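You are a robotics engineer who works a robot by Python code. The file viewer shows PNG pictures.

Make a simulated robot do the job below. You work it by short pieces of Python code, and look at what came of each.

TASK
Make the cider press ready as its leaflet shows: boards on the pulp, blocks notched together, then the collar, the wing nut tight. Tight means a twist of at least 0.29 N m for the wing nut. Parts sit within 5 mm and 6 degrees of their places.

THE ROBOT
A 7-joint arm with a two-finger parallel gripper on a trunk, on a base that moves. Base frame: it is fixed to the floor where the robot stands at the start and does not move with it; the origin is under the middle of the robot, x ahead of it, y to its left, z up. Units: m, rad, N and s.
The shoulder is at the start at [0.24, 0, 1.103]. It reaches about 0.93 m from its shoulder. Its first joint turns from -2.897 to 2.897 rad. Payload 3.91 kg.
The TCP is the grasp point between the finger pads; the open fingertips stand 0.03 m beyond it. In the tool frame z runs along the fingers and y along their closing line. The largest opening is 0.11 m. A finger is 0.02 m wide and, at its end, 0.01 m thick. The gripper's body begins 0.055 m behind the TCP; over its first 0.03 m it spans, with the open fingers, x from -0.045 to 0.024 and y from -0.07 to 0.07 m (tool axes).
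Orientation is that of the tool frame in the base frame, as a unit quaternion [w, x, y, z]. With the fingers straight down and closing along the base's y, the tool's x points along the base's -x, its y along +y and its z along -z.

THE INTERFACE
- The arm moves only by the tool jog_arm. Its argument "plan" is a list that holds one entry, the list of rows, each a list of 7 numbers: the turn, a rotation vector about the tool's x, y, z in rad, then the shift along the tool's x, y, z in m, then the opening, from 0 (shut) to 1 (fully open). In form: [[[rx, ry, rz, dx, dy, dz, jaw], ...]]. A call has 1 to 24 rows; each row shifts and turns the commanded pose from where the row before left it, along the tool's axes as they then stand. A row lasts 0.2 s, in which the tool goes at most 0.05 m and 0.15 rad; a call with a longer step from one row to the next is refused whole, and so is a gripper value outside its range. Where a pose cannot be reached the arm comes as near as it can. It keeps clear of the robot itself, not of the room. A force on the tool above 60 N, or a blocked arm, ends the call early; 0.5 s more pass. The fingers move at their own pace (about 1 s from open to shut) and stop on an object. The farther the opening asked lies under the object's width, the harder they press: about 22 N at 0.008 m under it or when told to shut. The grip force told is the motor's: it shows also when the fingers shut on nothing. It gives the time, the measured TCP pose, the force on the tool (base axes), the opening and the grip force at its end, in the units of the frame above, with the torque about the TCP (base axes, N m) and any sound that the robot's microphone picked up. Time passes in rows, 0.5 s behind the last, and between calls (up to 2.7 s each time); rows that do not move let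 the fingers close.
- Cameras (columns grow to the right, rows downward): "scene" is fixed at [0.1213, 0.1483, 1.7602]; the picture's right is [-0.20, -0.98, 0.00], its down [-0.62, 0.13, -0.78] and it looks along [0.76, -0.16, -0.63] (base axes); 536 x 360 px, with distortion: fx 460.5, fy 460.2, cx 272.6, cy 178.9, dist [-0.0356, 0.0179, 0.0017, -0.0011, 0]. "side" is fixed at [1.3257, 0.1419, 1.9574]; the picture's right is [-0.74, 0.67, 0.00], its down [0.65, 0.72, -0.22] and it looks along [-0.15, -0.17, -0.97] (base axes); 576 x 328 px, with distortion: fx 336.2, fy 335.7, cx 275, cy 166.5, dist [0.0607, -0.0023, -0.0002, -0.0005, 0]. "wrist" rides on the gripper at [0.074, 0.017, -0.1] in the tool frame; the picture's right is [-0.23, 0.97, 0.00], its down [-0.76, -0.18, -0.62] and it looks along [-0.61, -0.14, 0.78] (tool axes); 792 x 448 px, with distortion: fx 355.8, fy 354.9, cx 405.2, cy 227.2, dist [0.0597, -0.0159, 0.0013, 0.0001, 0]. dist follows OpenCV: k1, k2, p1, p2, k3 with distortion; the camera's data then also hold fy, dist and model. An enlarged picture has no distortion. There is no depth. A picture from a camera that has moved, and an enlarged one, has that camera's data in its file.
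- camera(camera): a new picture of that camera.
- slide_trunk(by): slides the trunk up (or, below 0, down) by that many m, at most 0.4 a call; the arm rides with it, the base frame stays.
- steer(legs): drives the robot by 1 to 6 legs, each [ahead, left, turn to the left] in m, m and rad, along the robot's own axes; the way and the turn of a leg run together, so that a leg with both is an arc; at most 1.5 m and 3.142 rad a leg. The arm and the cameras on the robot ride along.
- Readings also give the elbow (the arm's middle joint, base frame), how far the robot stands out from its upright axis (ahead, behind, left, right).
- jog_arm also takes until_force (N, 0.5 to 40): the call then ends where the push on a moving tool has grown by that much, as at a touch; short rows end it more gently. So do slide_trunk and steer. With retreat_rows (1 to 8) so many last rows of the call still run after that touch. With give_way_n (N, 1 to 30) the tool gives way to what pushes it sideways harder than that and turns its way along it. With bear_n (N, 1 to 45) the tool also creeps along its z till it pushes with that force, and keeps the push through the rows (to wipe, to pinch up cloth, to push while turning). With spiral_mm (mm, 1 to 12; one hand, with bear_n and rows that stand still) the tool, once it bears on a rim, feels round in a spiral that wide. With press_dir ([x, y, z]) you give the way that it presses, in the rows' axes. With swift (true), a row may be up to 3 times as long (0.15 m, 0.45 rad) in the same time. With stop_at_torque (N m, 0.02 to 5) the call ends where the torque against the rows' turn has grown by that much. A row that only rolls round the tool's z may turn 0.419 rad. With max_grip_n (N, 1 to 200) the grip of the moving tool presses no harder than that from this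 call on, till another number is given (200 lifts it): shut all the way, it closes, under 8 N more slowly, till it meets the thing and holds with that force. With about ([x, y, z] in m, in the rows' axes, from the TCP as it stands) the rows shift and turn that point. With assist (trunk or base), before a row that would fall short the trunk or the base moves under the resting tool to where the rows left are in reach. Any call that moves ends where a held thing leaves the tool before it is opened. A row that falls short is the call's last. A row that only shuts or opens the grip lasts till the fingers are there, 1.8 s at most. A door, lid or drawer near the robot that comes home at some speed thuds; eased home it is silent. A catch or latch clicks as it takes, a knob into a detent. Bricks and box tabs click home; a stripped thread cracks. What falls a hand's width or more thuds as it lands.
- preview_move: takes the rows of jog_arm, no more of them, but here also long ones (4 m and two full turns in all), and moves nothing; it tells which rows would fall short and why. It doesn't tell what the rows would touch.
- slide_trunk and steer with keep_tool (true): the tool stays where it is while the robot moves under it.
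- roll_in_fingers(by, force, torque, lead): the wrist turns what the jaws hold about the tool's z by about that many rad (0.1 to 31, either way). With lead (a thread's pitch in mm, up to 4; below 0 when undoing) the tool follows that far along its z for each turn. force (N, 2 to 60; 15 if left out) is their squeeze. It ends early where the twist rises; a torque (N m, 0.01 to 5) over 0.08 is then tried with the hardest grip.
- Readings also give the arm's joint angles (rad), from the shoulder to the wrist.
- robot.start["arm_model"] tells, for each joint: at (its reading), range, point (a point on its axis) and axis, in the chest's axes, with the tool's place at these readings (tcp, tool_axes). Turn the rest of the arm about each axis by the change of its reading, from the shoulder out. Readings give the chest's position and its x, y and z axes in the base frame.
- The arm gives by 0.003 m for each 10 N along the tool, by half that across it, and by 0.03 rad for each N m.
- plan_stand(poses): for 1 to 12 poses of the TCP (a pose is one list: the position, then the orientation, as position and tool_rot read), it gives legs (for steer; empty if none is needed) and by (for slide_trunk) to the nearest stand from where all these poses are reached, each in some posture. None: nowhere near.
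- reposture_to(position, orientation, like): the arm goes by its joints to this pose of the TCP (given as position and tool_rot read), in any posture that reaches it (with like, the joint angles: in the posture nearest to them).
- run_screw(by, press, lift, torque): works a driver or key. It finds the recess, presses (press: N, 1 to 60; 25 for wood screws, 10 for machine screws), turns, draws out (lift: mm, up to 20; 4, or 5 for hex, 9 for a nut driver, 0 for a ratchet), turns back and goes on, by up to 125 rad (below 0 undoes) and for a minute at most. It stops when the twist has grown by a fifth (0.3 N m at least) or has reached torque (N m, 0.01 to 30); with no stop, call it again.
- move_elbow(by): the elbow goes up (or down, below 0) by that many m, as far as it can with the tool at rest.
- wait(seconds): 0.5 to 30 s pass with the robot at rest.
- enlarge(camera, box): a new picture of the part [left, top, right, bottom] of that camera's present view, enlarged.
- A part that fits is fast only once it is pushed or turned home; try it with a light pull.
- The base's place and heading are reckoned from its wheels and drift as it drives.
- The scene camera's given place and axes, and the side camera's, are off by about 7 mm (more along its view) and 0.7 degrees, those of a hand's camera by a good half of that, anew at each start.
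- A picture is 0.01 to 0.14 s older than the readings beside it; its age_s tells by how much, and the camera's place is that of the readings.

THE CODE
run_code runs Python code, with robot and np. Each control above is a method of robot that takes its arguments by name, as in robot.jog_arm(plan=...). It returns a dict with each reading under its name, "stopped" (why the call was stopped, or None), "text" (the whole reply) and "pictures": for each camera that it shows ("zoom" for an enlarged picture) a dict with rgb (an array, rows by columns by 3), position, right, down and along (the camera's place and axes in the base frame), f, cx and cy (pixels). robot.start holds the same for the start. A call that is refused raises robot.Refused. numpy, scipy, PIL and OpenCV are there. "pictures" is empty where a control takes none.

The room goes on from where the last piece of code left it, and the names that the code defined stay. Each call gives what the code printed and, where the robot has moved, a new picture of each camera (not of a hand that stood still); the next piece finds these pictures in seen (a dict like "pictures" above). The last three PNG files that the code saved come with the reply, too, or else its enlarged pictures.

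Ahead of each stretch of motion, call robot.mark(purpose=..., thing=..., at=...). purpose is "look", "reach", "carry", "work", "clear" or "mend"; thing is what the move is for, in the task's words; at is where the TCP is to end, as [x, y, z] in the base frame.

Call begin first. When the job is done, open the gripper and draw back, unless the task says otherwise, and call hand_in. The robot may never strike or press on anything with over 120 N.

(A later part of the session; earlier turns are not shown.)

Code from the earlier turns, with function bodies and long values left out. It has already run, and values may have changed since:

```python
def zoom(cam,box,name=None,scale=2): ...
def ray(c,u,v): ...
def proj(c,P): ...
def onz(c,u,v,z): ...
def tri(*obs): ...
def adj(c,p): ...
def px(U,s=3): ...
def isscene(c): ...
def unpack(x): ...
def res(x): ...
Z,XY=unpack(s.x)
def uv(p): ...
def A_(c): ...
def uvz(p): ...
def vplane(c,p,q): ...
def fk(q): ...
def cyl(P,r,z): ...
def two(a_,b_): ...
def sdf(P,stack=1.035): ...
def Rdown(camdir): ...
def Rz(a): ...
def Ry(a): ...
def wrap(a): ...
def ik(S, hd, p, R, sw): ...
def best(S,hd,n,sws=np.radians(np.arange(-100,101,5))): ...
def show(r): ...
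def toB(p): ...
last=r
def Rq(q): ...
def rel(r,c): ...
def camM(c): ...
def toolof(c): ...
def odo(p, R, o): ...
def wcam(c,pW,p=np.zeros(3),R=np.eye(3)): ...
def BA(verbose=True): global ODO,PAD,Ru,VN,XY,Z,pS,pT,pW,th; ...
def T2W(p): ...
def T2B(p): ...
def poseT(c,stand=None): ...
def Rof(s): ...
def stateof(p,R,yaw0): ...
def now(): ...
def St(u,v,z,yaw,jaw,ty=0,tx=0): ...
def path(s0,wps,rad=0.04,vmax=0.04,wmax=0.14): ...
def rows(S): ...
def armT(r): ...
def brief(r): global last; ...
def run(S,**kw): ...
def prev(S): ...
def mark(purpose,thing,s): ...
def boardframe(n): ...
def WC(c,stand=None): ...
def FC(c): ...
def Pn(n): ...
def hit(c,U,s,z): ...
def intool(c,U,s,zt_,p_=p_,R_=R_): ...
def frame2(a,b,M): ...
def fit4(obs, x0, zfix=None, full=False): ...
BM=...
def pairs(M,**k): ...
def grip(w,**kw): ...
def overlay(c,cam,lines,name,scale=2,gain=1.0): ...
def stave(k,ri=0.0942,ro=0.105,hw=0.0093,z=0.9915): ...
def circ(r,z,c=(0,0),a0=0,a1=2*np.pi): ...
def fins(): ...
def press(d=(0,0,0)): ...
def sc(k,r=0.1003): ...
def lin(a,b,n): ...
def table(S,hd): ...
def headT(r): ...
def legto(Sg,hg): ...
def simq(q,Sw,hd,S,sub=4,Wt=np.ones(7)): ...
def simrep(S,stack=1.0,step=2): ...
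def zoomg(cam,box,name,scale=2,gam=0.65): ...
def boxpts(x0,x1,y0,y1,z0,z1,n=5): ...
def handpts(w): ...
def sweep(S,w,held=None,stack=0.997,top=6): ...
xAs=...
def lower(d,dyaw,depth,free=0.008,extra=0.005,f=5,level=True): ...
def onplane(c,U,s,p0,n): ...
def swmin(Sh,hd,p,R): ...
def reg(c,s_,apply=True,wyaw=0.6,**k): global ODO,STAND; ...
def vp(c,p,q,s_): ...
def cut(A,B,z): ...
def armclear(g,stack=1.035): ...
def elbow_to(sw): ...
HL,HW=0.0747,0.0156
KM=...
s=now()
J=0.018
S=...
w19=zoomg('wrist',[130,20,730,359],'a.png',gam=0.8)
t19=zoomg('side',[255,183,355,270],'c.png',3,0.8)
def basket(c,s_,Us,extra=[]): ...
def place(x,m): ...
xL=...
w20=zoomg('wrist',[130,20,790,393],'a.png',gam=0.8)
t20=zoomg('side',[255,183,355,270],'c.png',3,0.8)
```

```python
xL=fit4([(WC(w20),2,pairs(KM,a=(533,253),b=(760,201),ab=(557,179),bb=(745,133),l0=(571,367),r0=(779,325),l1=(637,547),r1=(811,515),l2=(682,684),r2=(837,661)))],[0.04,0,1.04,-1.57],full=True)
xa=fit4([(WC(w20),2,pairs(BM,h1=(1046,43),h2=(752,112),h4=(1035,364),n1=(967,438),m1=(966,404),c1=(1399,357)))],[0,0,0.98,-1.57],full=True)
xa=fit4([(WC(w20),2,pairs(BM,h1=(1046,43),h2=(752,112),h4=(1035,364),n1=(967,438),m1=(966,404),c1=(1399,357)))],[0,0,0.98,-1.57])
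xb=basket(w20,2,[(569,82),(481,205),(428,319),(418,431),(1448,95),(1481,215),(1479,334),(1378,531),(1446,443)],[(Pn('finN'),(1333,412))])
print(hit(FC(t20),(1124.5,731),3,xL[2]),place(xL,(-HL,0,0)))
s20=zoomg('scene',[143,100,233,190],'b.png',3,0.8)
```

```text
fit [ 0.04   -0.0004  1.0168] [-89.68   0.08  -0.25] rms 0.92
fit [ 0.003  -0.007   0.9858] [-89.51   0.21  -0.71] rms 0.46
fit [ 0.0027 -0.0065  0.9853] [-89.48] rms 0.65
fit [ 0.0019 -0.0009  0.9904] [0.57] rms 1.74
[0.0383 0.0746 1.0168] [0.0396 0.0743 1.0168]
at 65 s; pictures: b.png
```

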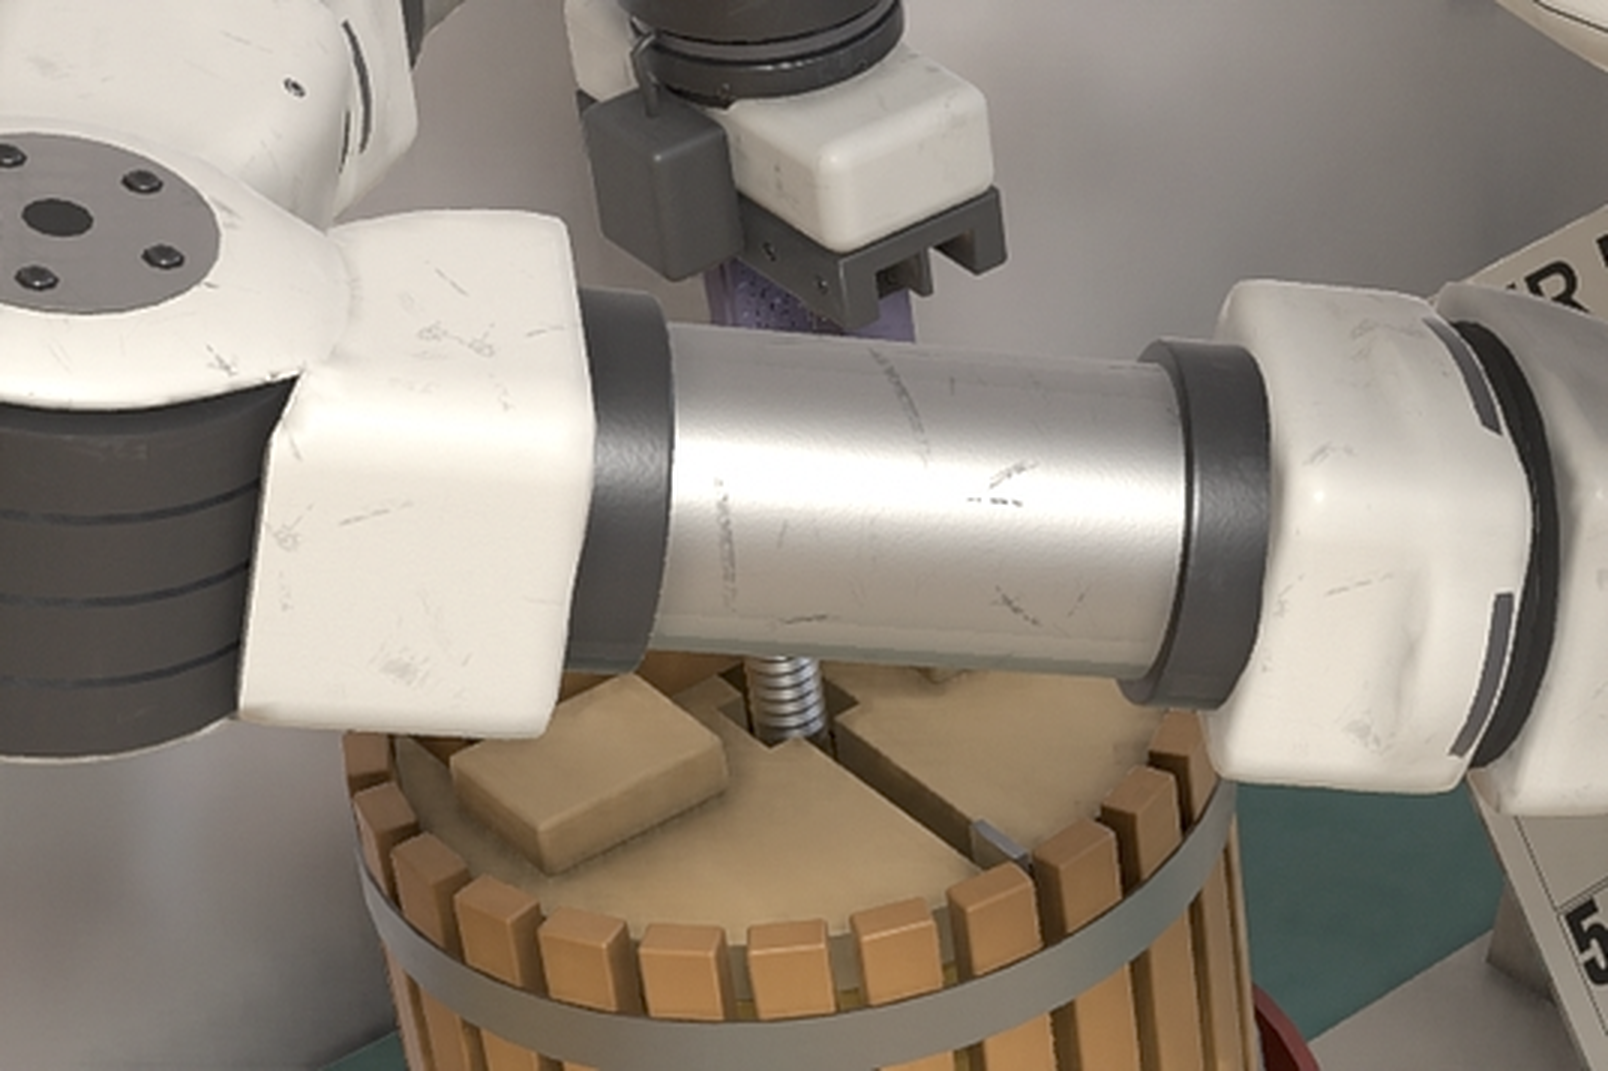

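```python
up=St(0.04,-0.08,1.12,-90,0.05)
mark('clear','block',up)
r=grip(0.044); s=now(); m=s.copy(); m[2]+=0.035
r=run(path(s,[m,up],rad=0.02))
t21=zoomg('side',[255,183,355,270],'c.png',3,0.8)
w21=zoomg('wrist',[130,20,730,359],'a.png',gam=0.8)
poses=dict(L1=([-0.21,-0.452,0.789],0,1),L1up=([-0.21,-0.42,0.98],0,1),U1=([-0.264,0.133,0.786],0,1.015),U1up=([-0.24,0.14,0.96],0,1.015),U2=([-0.044,0.198,0.786],0,1.035),U2up=([-0.044,0.185,1.1],0,1.035),col=([-0.232,-0.314,0.782],0,1.037),colup=([-0.21,-0.32,0.96],0,1.037),nut=([0.186,0.128,0.78],0,1.037),nutup=([0.16,0.12,1.15],0,1.037),top=([0,0,1.14],0,1.037))
for S_,h in [((-0.40,-0.12),24),((-0.42,-0.12),20),((-0.47,-0.17),15)]: table(np.r_[S_,1.162],np.radians(h))
```

```text
t 65.3 T [ 0.0405 -0.0437  1.0341] [-89.5   -0.09  -0.02] F [-0.8  0.2  0.1] M [-0.03 -0.04  0.02] grip 0.0443 0.1 | q [-1.007, 1.829, 1.466, 2.232, 1.302, 1.496, 0.564] sw 79 S [-0.329 -0.075  1.162] stop None ['mean force: [0.38, 0.46, 0.27]', "joints allow a turn about the tool's z of: [2.443, -3.665]"]
t 67.0 T [ 0.0403 -0.0801  1.1196] [-90.01  -0.05   0.  ] F [ 0.1 -0.4 -0.1] M [ 0.    0.   -0.01] grip 0.0494 0.0 | q [-0.932, 1.939, 1.285, 2.152, 1.108, 1.593, 0.522] sw 78 S [-0.33  -0.075  1.162] stop None ["joints allow a turn about the tool's z of: [2.618, -3.491]"]
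shoulder [-0.4   -0.12   1.162] heading 24.000000000000004
    L1     J3  138rw  134le  108le   78le   48le   19le  -17ba  -31ba
  L1up     J2     J2     J2  170rw  162sp  111sp   69sp   47sp    9ba
    U1     J3  140ba  140ba  140ba  140ba    leg    leg    leg    leg
  U1up     J2     J2     J2  160sh    leg    leg    leg    leg    leg
    U2     J3   15sh   13sh   12sh   12sh   13sh   14sh   16sh   18sh
  U2up     J2     J2     J2     J2   29sh   27sh   25sh   23sh     J6
   col     J3  142le  121le   88st   42sp    0sp  -35st  -61st  -42ba
 colup    J24    J24    J24     J4     J4     J4     J4     J4     J4
   nut     J3   34st   34st   33st   28st   25st   22ba   11ba    0ba
 nutup     J2     J2     J2   76sh   63sh   53sh   47sh   45sh     J6
   top     J2     J2     J2     J2  129sh  113sh   99sh   87sh     J6
shoulder [-0.42  -0.12   1.162] heading 20.0
    L1     J3  138rw  136le  114le   85le   57le   27ba  -14ba  -23ba
  L1up     J2     J2     J2  170rw  163sp  112sp   69sp   47sp   10ba
    U1     J3  140ba  140ba  140ba  140ba    leg    leg    leg    leg
  U1up     J2     J2     J2  160sh    leg    leg    leg    leg    leg
    U2     J3   16sh   13sh   12sh   13sh   14sh   14sh   16sh   18sh
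  U2up     J2     J2     J2     J2   29sh   27sh   25sh   24sh     J6
   col     J3  145le  128st   86st   45st    7st  -30st  -35st  -17ba
 colup     J2     J2     J2  202sp  149sp   95sp   48sp    4st  -49st
   nut     J3   25st   24st   21st   17st   14st   13st    2ba   -8ba
 nutup     J2     J2     J2   85sh   73sh   64sh   59sh   57sh     J6
   top     J2     J2     J2     J2  133sh  117sh  104sh   93sh     J6
shoulder [-0.47  -0.17   1.162] heading 14.999999999999998
    L1     J3  138rw  138rw  131le  107le   80ba   36ba    9ba   16ba
  L1up     J2     J2     J2  170rw  170rw  134sp   95sp   64ba   22ba
    U1     J3  140ba  140ba  140ba  140ba  140ba    leg    leg    leg
  U1up     J2     J2     J2  160sh  160sh  160sh  160sh  160sh  160sh
    U2     J3   22sh   22sh   21sh   20sh   20sh   21sh   22sh   22sh
  U2up     J2     J2     J2   35sh   35sh   33sh   32sh   31sh     J6
   col     J3  148le  125st   89st   58st   37st   34st   43ba   67ba
 colup     J2     J2     J2  218le  181st  138st   89st   47st   29st
   nut    far    far    far    far    far    far    far    far    far
 nutup    far    far    far    far    far    far    far    far    far
   top     J2     J2     J2     J2  172sh  159sh  148sh  140sh     J6
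at 67 s; pictures: scene, wrist, side, c.png, a.png
```

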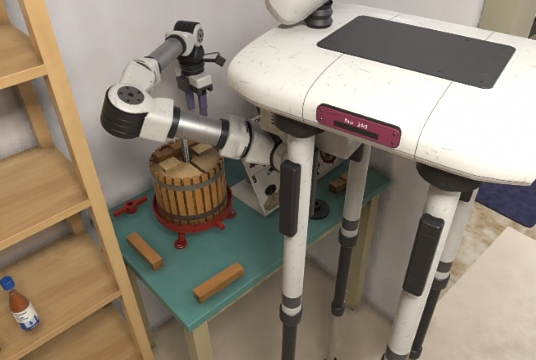

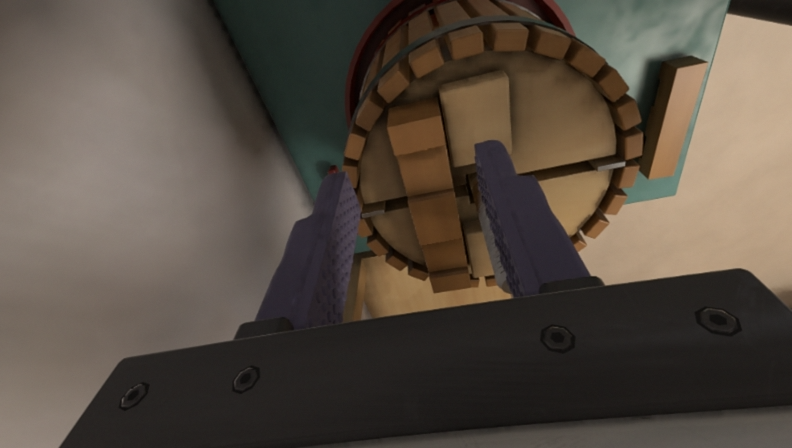

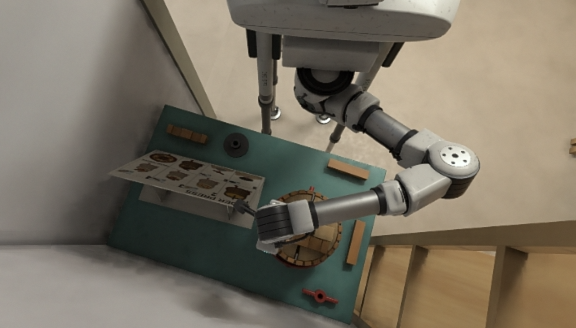

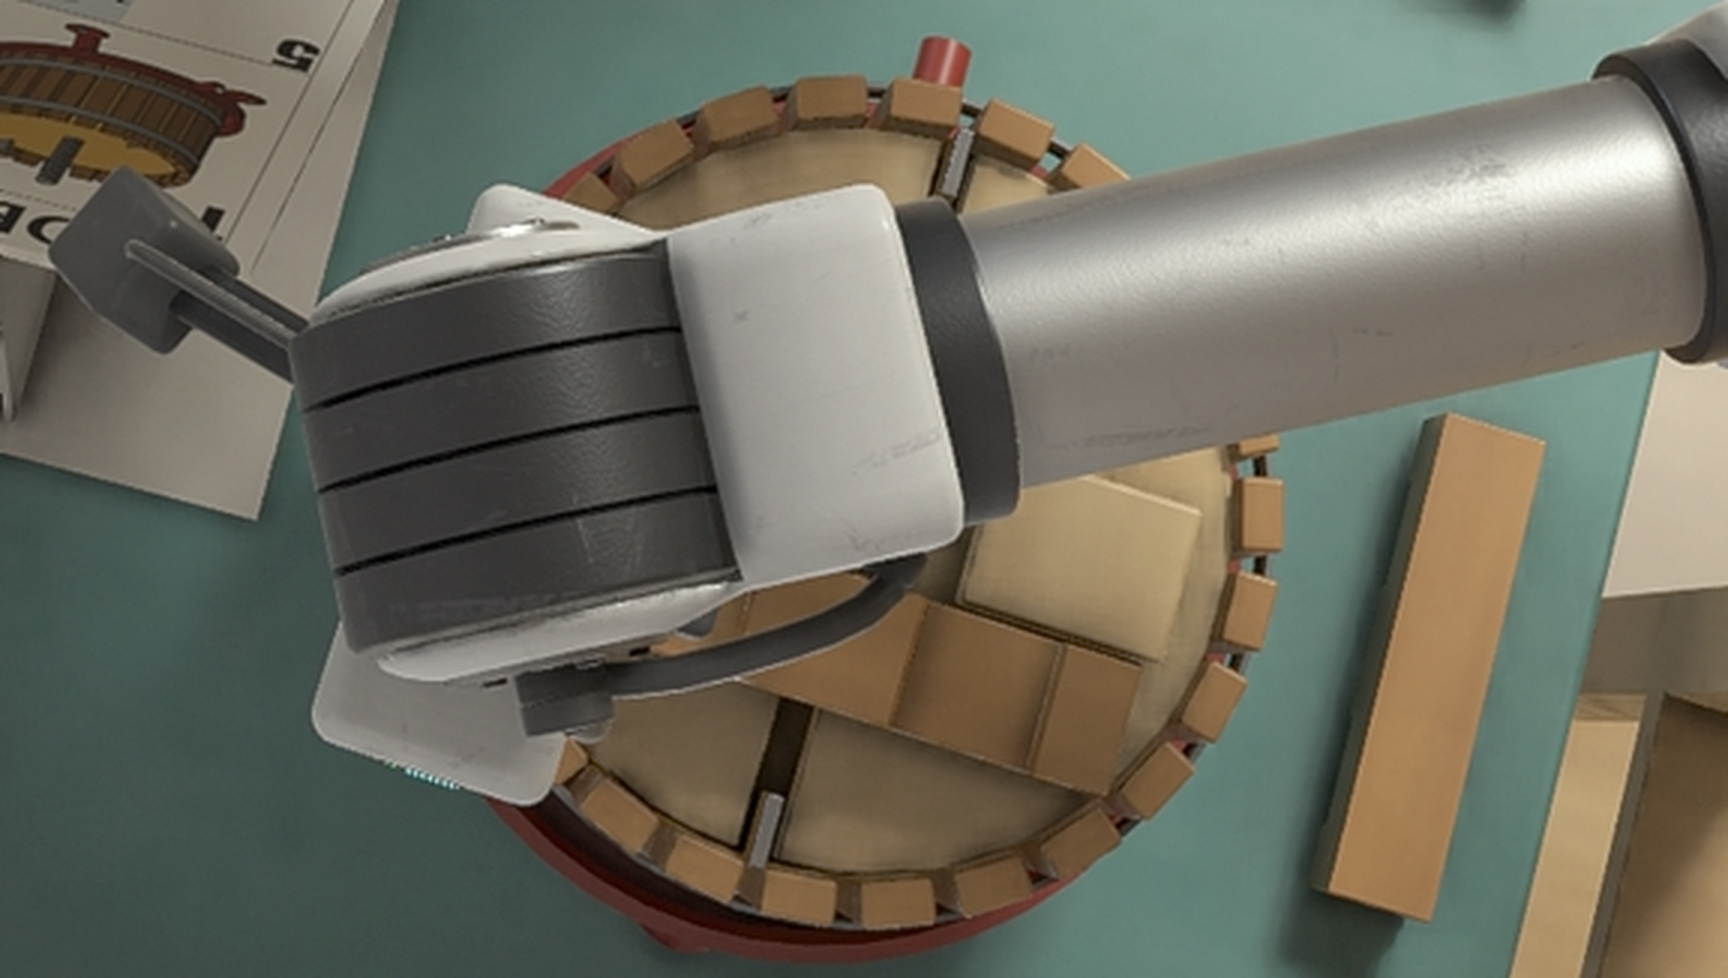

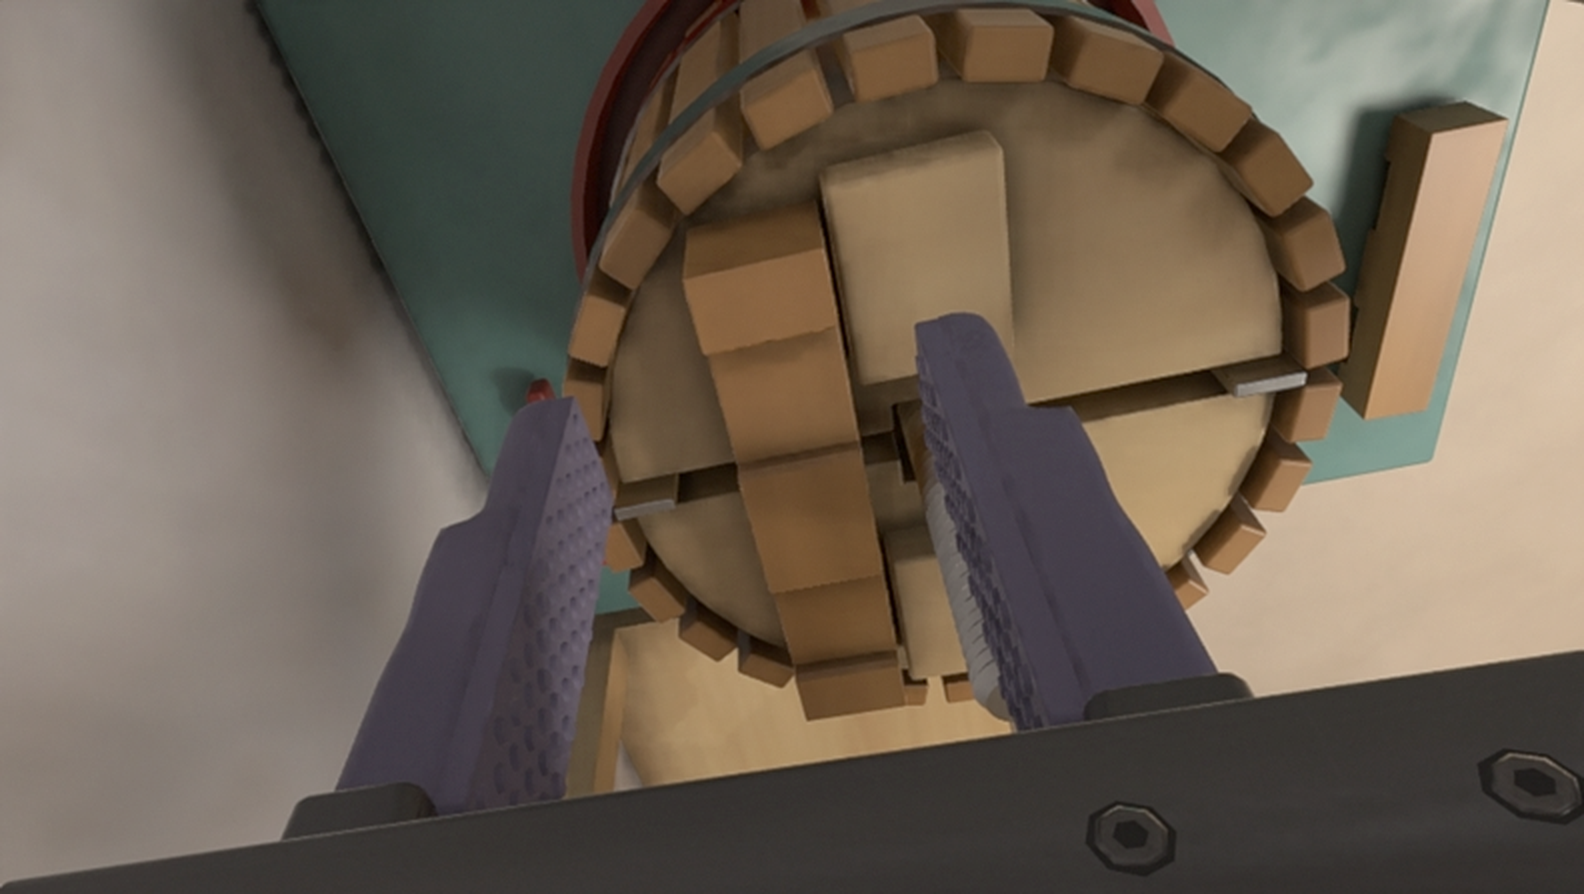

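```python
xL2=fit4([(WC(w21),2,pairs(KM,a=(683,281),b=(824,249),c=(905,707),d=(806,721),l0=(705,355),r0=(836,327),l2=(775,591),r2=(882,574)))],[0.04,0,1.04,-1.57])
f1,f2=hit(WC(w21),(673,505),2,Z['fin']),hit(WC(w21),(1238,390),2,Z['fin']); print((f1+f2)/2,np.degrees(np.arctan2((f1-f2)[1],(f1-f2)[0])),np.linalg.norm(f1-f2))
table(np.r_[-0.51,-0.17,1.162],np.radians(13))
gL=St(-0.2112,-0.4526,0.7887,-90,0.05)
mark('reach','block',gL)
lg=legto([-0.51,-0.17],headT(last)); lg[2]=0.0; print(lg)
r=robot.steer(legs=[lg]); s=brief(r)
w22=zoomg('wrist',[0,0,792,448],'a.png',gam=0.8)
t22=zoomg('side',[255,183,355,270],'c.png',3,0.8)
```

```text
fit [0.0407 0.0012 1.0157] [-89.95] rms 0.84
[0.0023 0.0015 0.9894] 0.8690466869023112 0.15841885191696842
shoulder [-0.51  -0.17   1.162] heading 13.0
    L1     J3  138rw  138rw  138rw  128le   90ba   55ba   38ba   50ba
  L1up     J2     J2     J2  170rw  170rw  159sp  125sp   79ba   46ba
    U1     J3  140ba  140ba  140ba  140ba  140ba  140ba  140ba    leg
  U1up     J2     J2     J2  160sh  160sh  160sh  160sh  160sh  160sh
    U2     J3   22sh   22sh   22sh   22sh   22sh   22sh   22sh   22sh
  U2up     J2     J2     J2   35sh   35sh   34sh   33sh   33sh   33sh
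   col     J3  148le  136st  103st   77st   63st   63ba   72ba   94ba
 colup     J2     J2     J2  218le  191st  150st  113st   81st   67st
   nut    far    far    far    far    far    far    far    far    far
 nutup    far    far    far    far    far    far    far    far    far
   top     J2     J2     J2     J2  181sh  170sh  160sh  154sh     J6
[-0.5632 -0.1299] 13.181256567469203 [-0.7437 -0.2247]
[-0.19732561724262063, -0.051191982258305, 0.0]
t 69.0 T [-0.1376 -0.1757  1.1177] [-90.22   0.04  -0.  ] F [-0.1  0.1  0.4] M [-0.01  0.01  0.  ] grip 0.0494 0.0 | q [-0.932, 1.939, 1.285, 2.152, 1.108, 1.593, 0.522] sw 78 S [-0.507 -0.17   1.161] stop None []
at 69 s; pictures: scene, wrist, side, a.png, c.png
```

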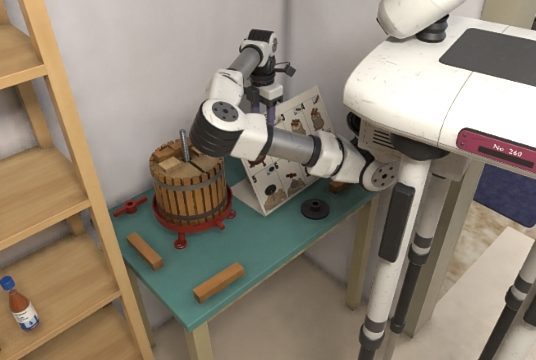

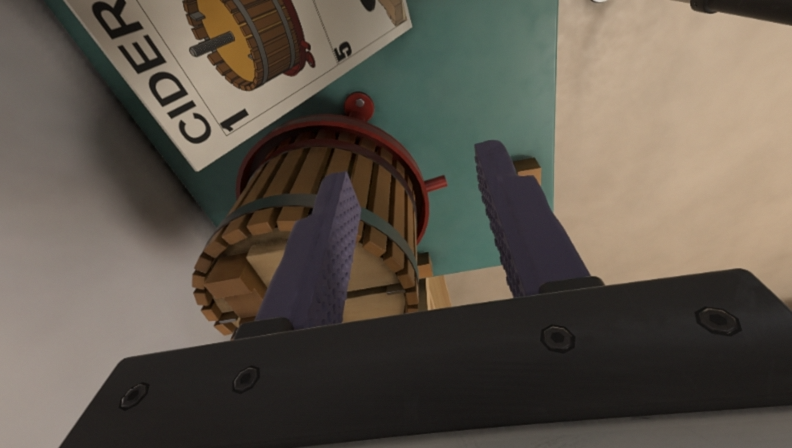

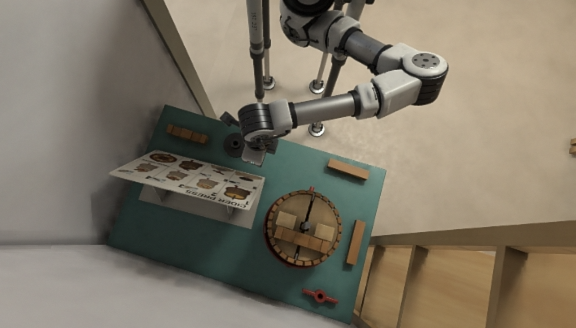

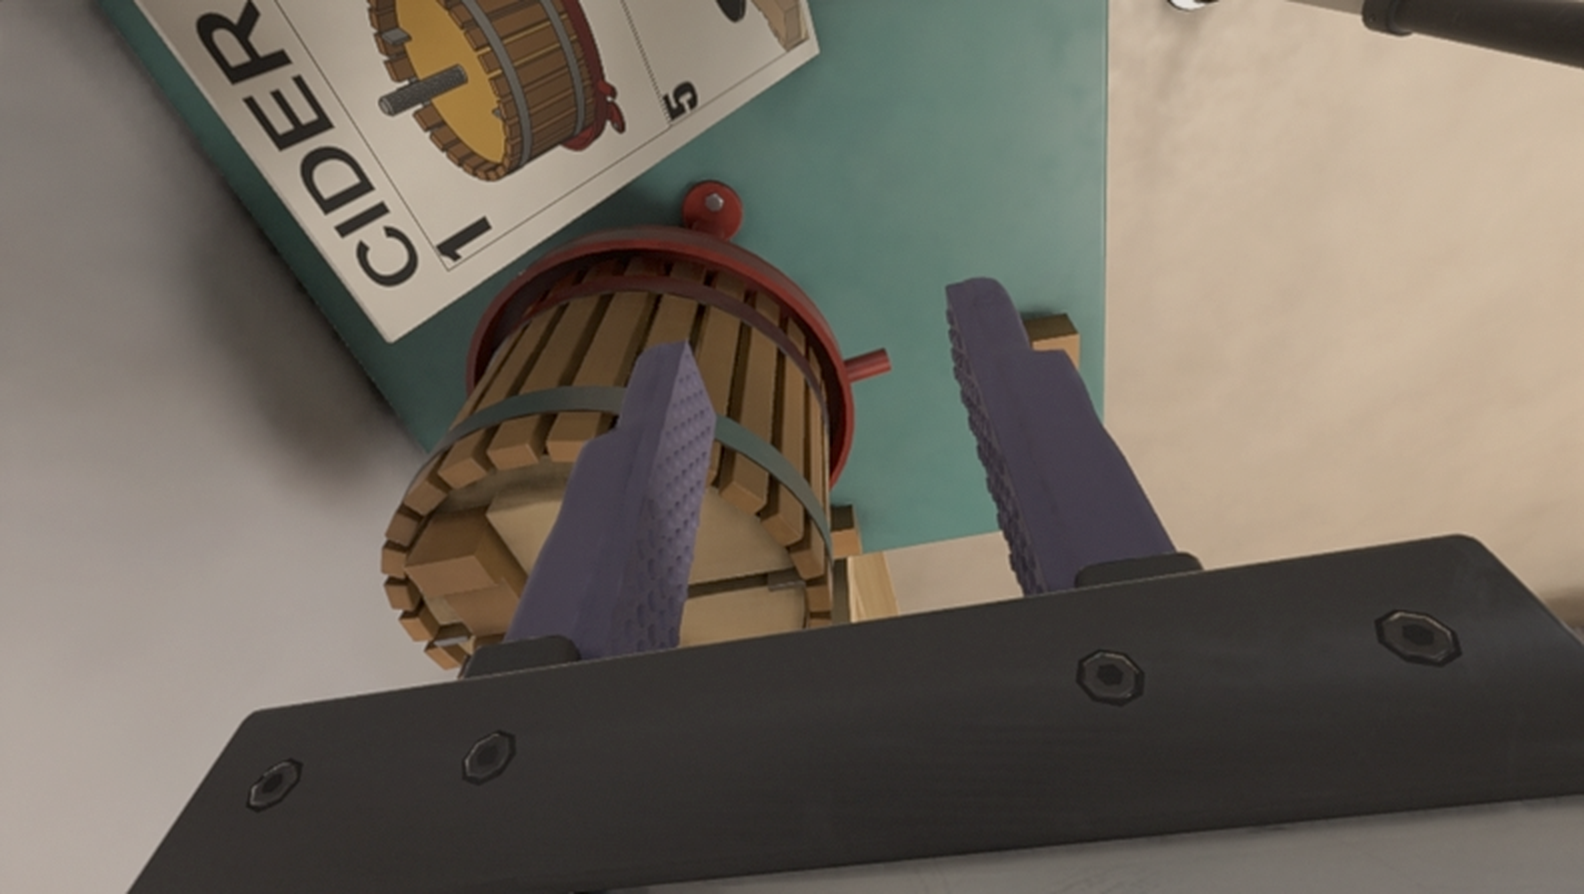

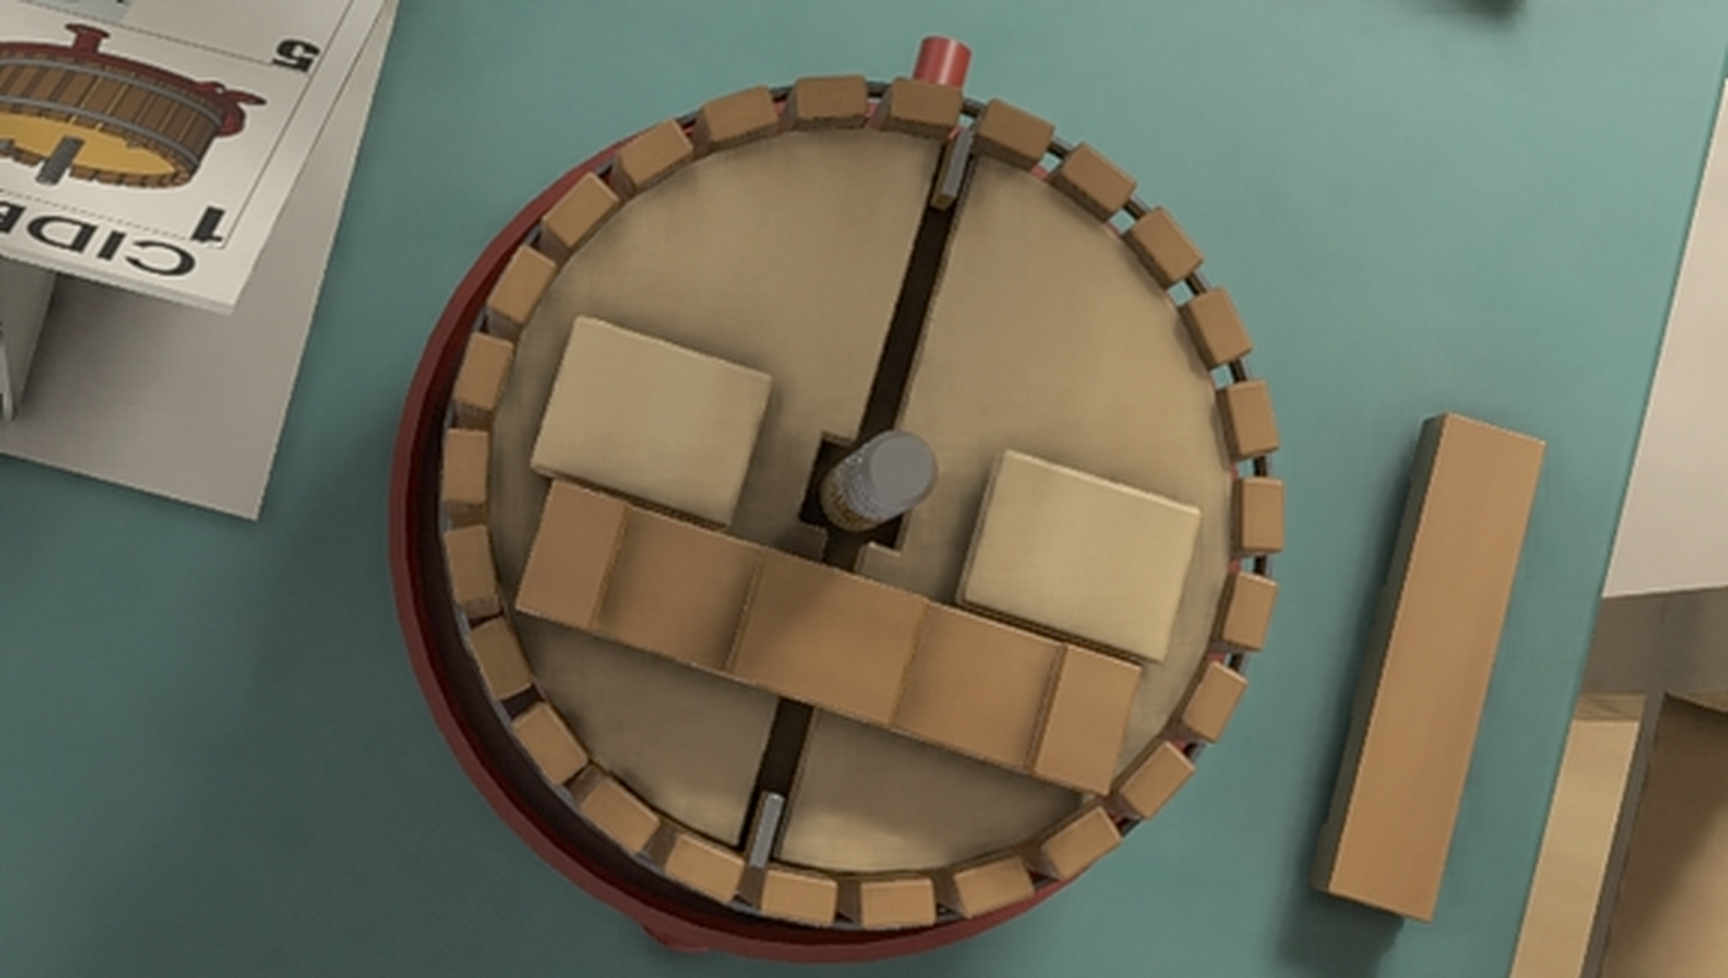

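```python
xL2=fit4([(FC(t22),3,pairs(KM,a=(516,609),b=(555,479),c=(1142,667),d=(1107,795)))],[0.04,0,1.015,-1.57],zfix=1.015)
print(hit(WC(w22),(1078,333),2,Z['k'])-Pn('U12'),hit(WC(w22),(770,588),2,Z['fin'])-Pn('finN'))
s=now(); pre=gL.copy(); pre[2]=0.83
S=path(s,[St(-0.213,-0.44,0.95,-90,0.05),pre],rad=0.08); sweep(S,0.05,stack=1.015,top=3); pr=prev(S); simrep(S,1.015)
r=run(S); print(armclear(armT(last),1.015))
w23=zoomg('wrist',[130,0,680,311],'a.png',gam=0.8)
s23=zoom('scene',[285,150,375,210],'c.png',3)
```

```text
fit [0.0383 0.0002 1.015 ] [-89.89] rms 0.51
[ 0.0059 -0.0037  0.    ] [ 0.0037 -0.0029  0.    ]
   ('fing', 'leaf') 59 [-0.211 -0.453  0.83 ]
   ('body', 'leaf') 84 [-0.211 -0.453  0.83 ]
   ('cam', 'rwall') 85 [-0.211 -0.453  0.83 ]
13 rows; every row is in reach
[(1.11, 77, 236, 'shelf'), (1.074, 74, 219, 'shelf'), (1.033, 71, 219, 'shelf'), (0.993, 70, 215, 'spindle'), (0.943, 70, 163, 'rwall'), (0.87, 70, 142, 'rwall'), (0.83, 71, 137, 'rwall')] [ 0.0328  1.6922  2.002   2.0696  1.6727  1.1347 -0.3   ]
t 71.9 T [-0.2109 -0.4519  0.8301] [-90.1    0.01   0.07] F [ 0.2 -0.   0. ] M [ 0.02  0.03 -0.02] grip 0.0494 0.1 | q [0.009, 1.646, 1.965, 2.068, 1.696, 1.189, -0.286] sw 74 S [-0.508 -0.17   1.161] stop None ["joints allow a turn about the tool's z of: [3.316, -2.793]"]
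(0.1242, 'stack')
at 72 s; pictures: scene, wrist, side, a.png, c.png
```

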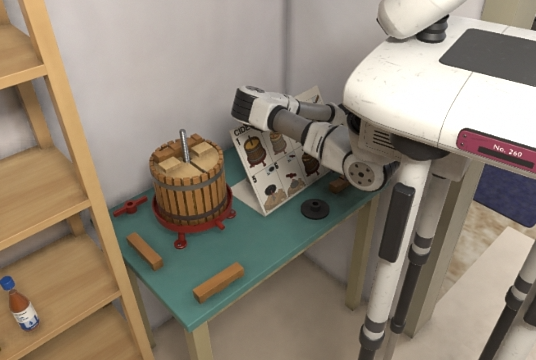

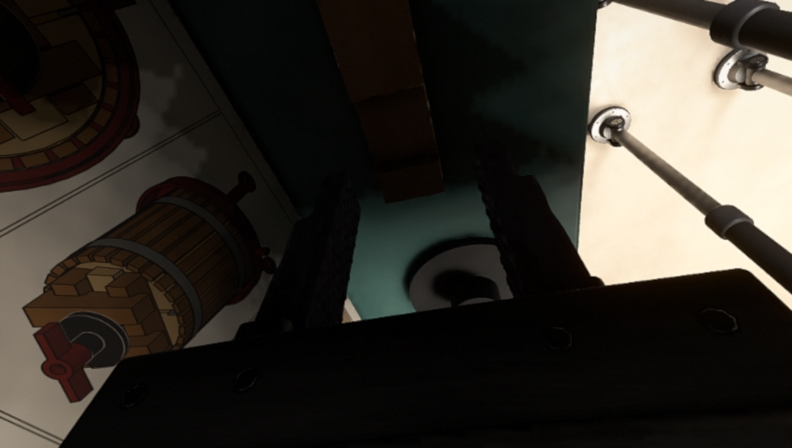

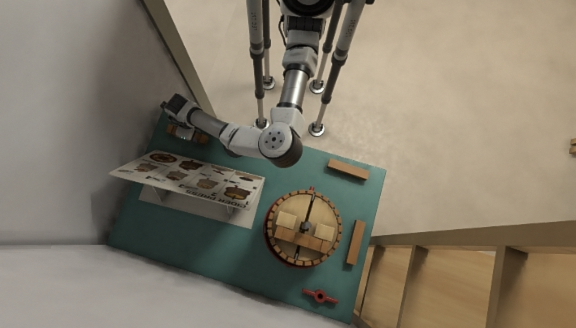

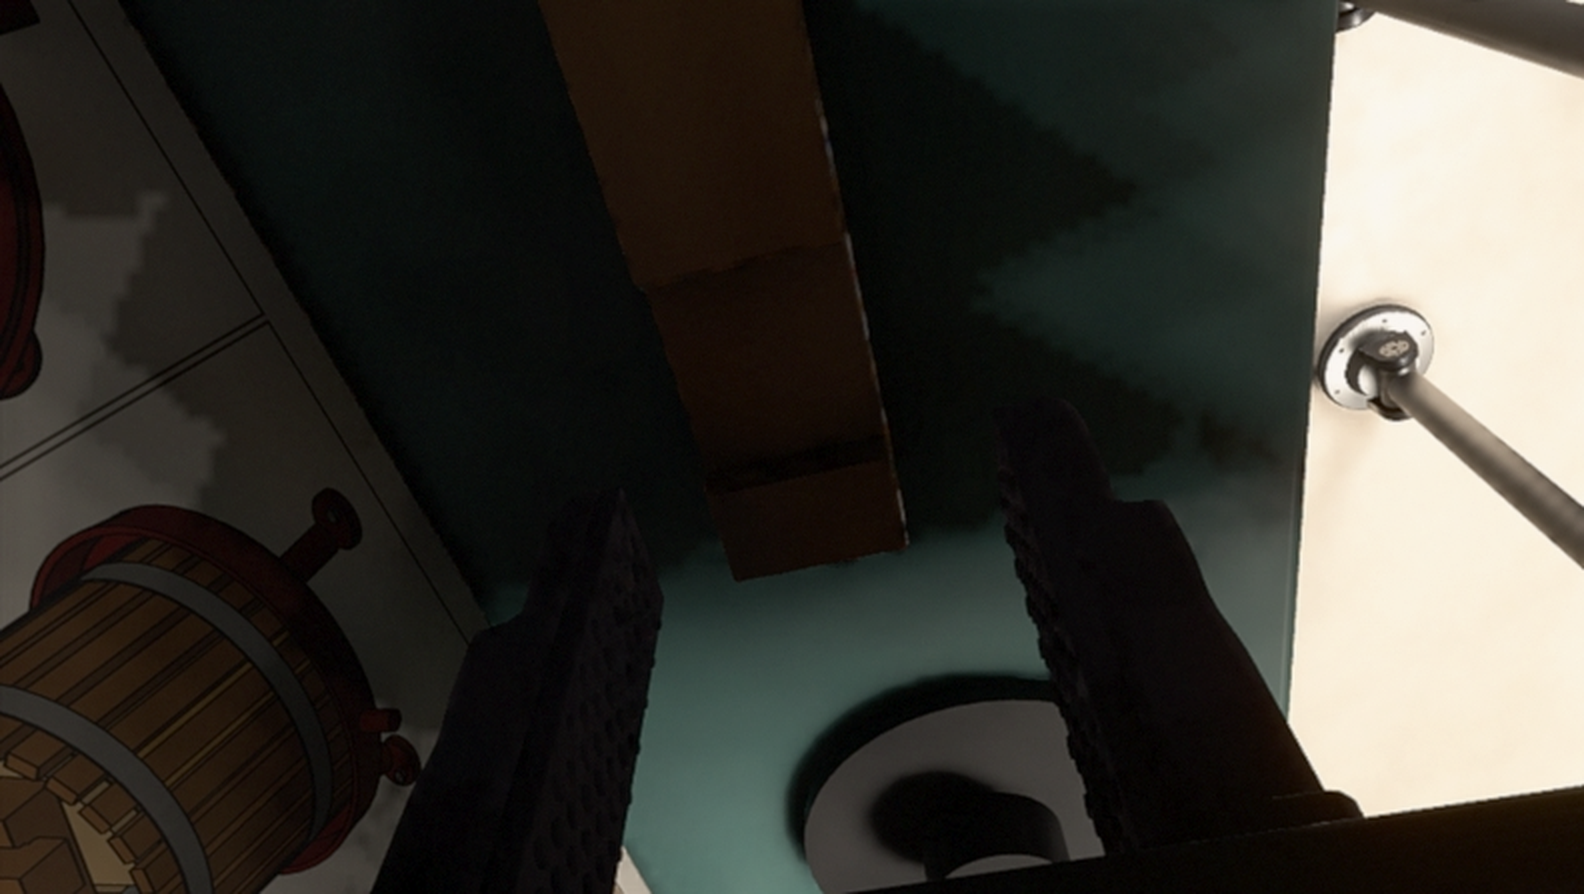

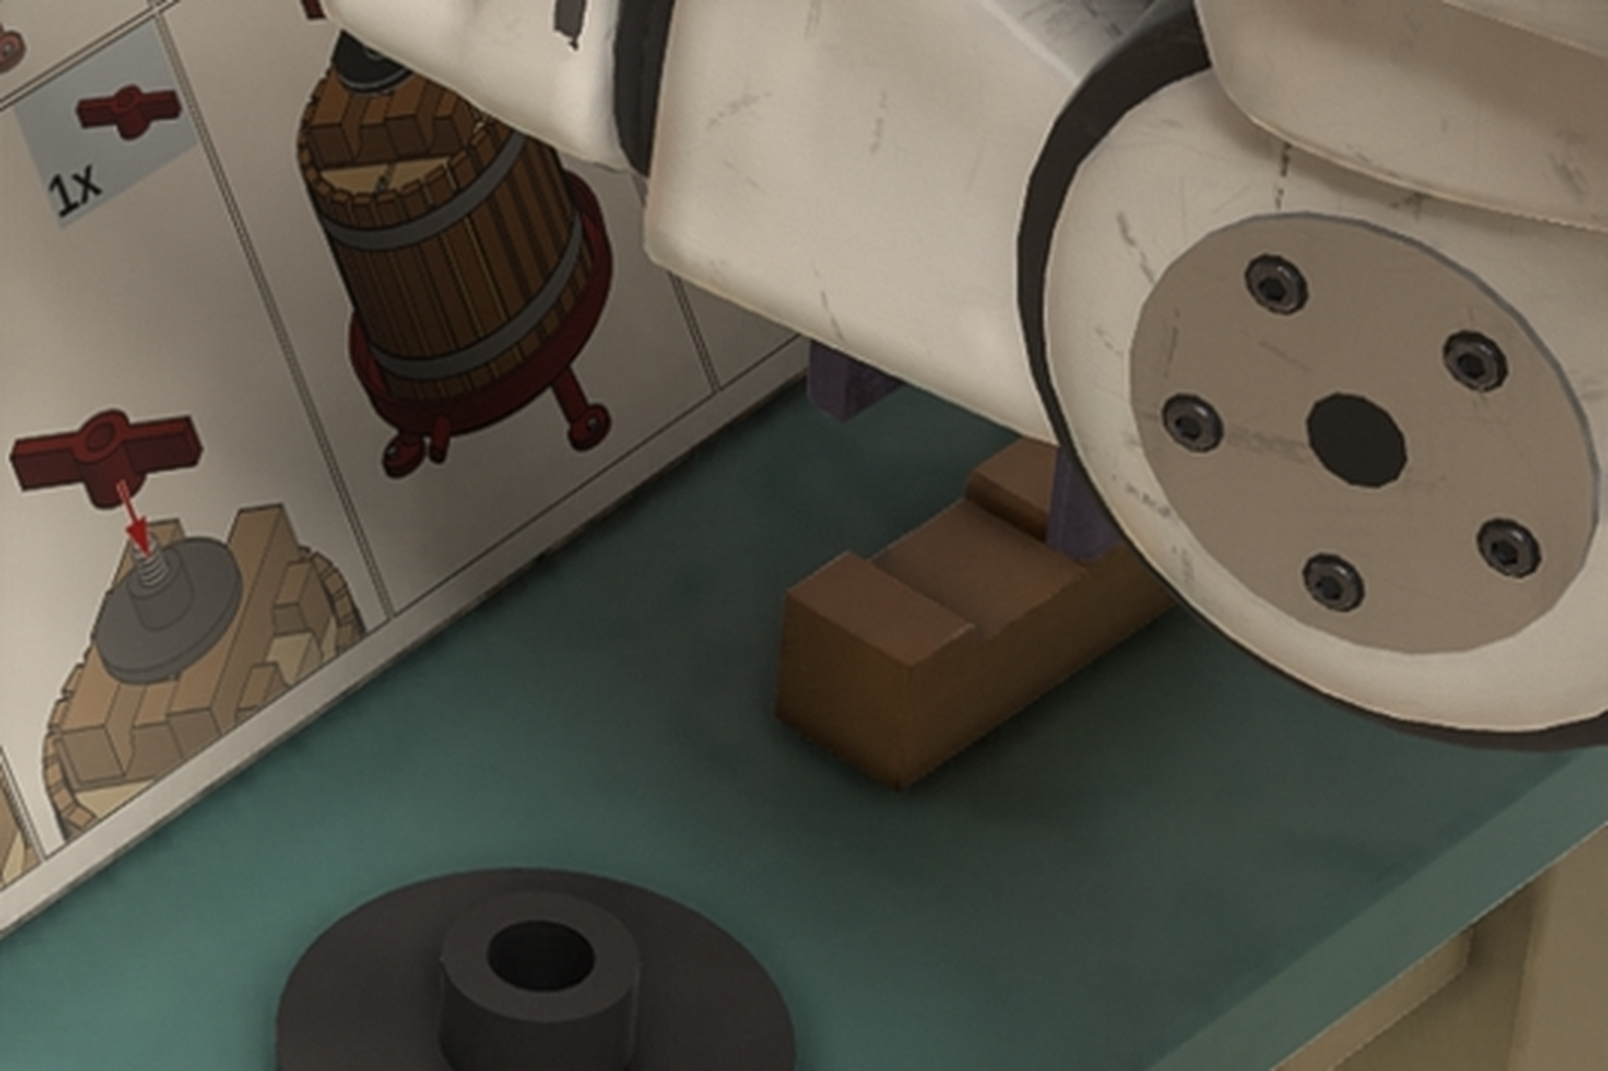

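```python
ob=[(WC(w23),2,pairs(KM,c=(907,547),d=(735,582),l3=(707,496),r3=(891,457),l2=(636,291),r2=(843,238)))]
xL=fit4(ob,[-0.21,-0.497,0.772,-1.57]); xL=fit4(ob,[-0.21,-0.497,0.772,-1.57],zfix=(0.772+xL[2])/2)
e1=hit(WC(w23),(540,2),2,xL[2])-hit(WC(w23),(735,582),2,xL[2]); e2=hit(WC(w23),(802,2),2,xL[2])-hit(WC(w23),(907,547),2,xL[2]); ya=np.arctan2((e1+e2)[1],(e1+e2)[0]); print(np.degrees(ya))
s=now(); n_=np.array([np.cos(xL[3]),np.sin(xL[3])])
gL=St(*(xL[:2]-0.044*n_),xL[2]+0.0167,np.degrees(ya),0.05); print(gL-s)
assert np.abs((gL-s)[:2]).max()<0.01
m=gL.copy(); m[2]+=0.02
r=run(np.array([s,m,gL]),until_force=5)
if not r['stopped'] and abs(r['contact_force'][2])<4: r=grip(0.018)
w24=zoomg('wrist',[130,0,680,311],'a.png',gam=0.55)
```

```text
fit [-0.2048 -0.4969  0.7687] [-89.52] rms 1.73
fit [-0.205  -0.4977  0.7703] [-89.53] rms 1.77
-90.0079489243593
[ 0.0056 -0.0018 -0.0431  0.0017 -0.0002 -0.0012  0.    ]
t 74.1 T [-0.2079 -0.4536  0.7889] [-89.54  -0.11   0.  ] F [-0.7  0.3 -0.9] M [ 0.    0.   -0.02] grip 0.0494 0.1 | q [0.037, 1.581, 2.035, 2.004, 1.766, 1.147, -0.288] sw 74 S [-0.508 -0.17   1.161] stop None ["joints allow a turn about the tool's z of: [3.316, -3.142]"]
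t 75.1 T [-0.208  -0.4535  0.7891] [-89.53  -0.1    0.02] F [-0.1 -0.9  0.5] M [0.02 0.03 0.02] grip 0.0314 21.8 | q [0.037, 1.581, 2.035, 2.005, 1.768, 1.147, -0.29] sw 74 S [-0.508 -0.17   1.161] stop None ['mean force: [-0.06, 0.31, 0.43]', "joints allow a turn about the tool's z of: [3.316, -3.142]"]
at 75 s; pictures: scene, wrist, side, a.png
```

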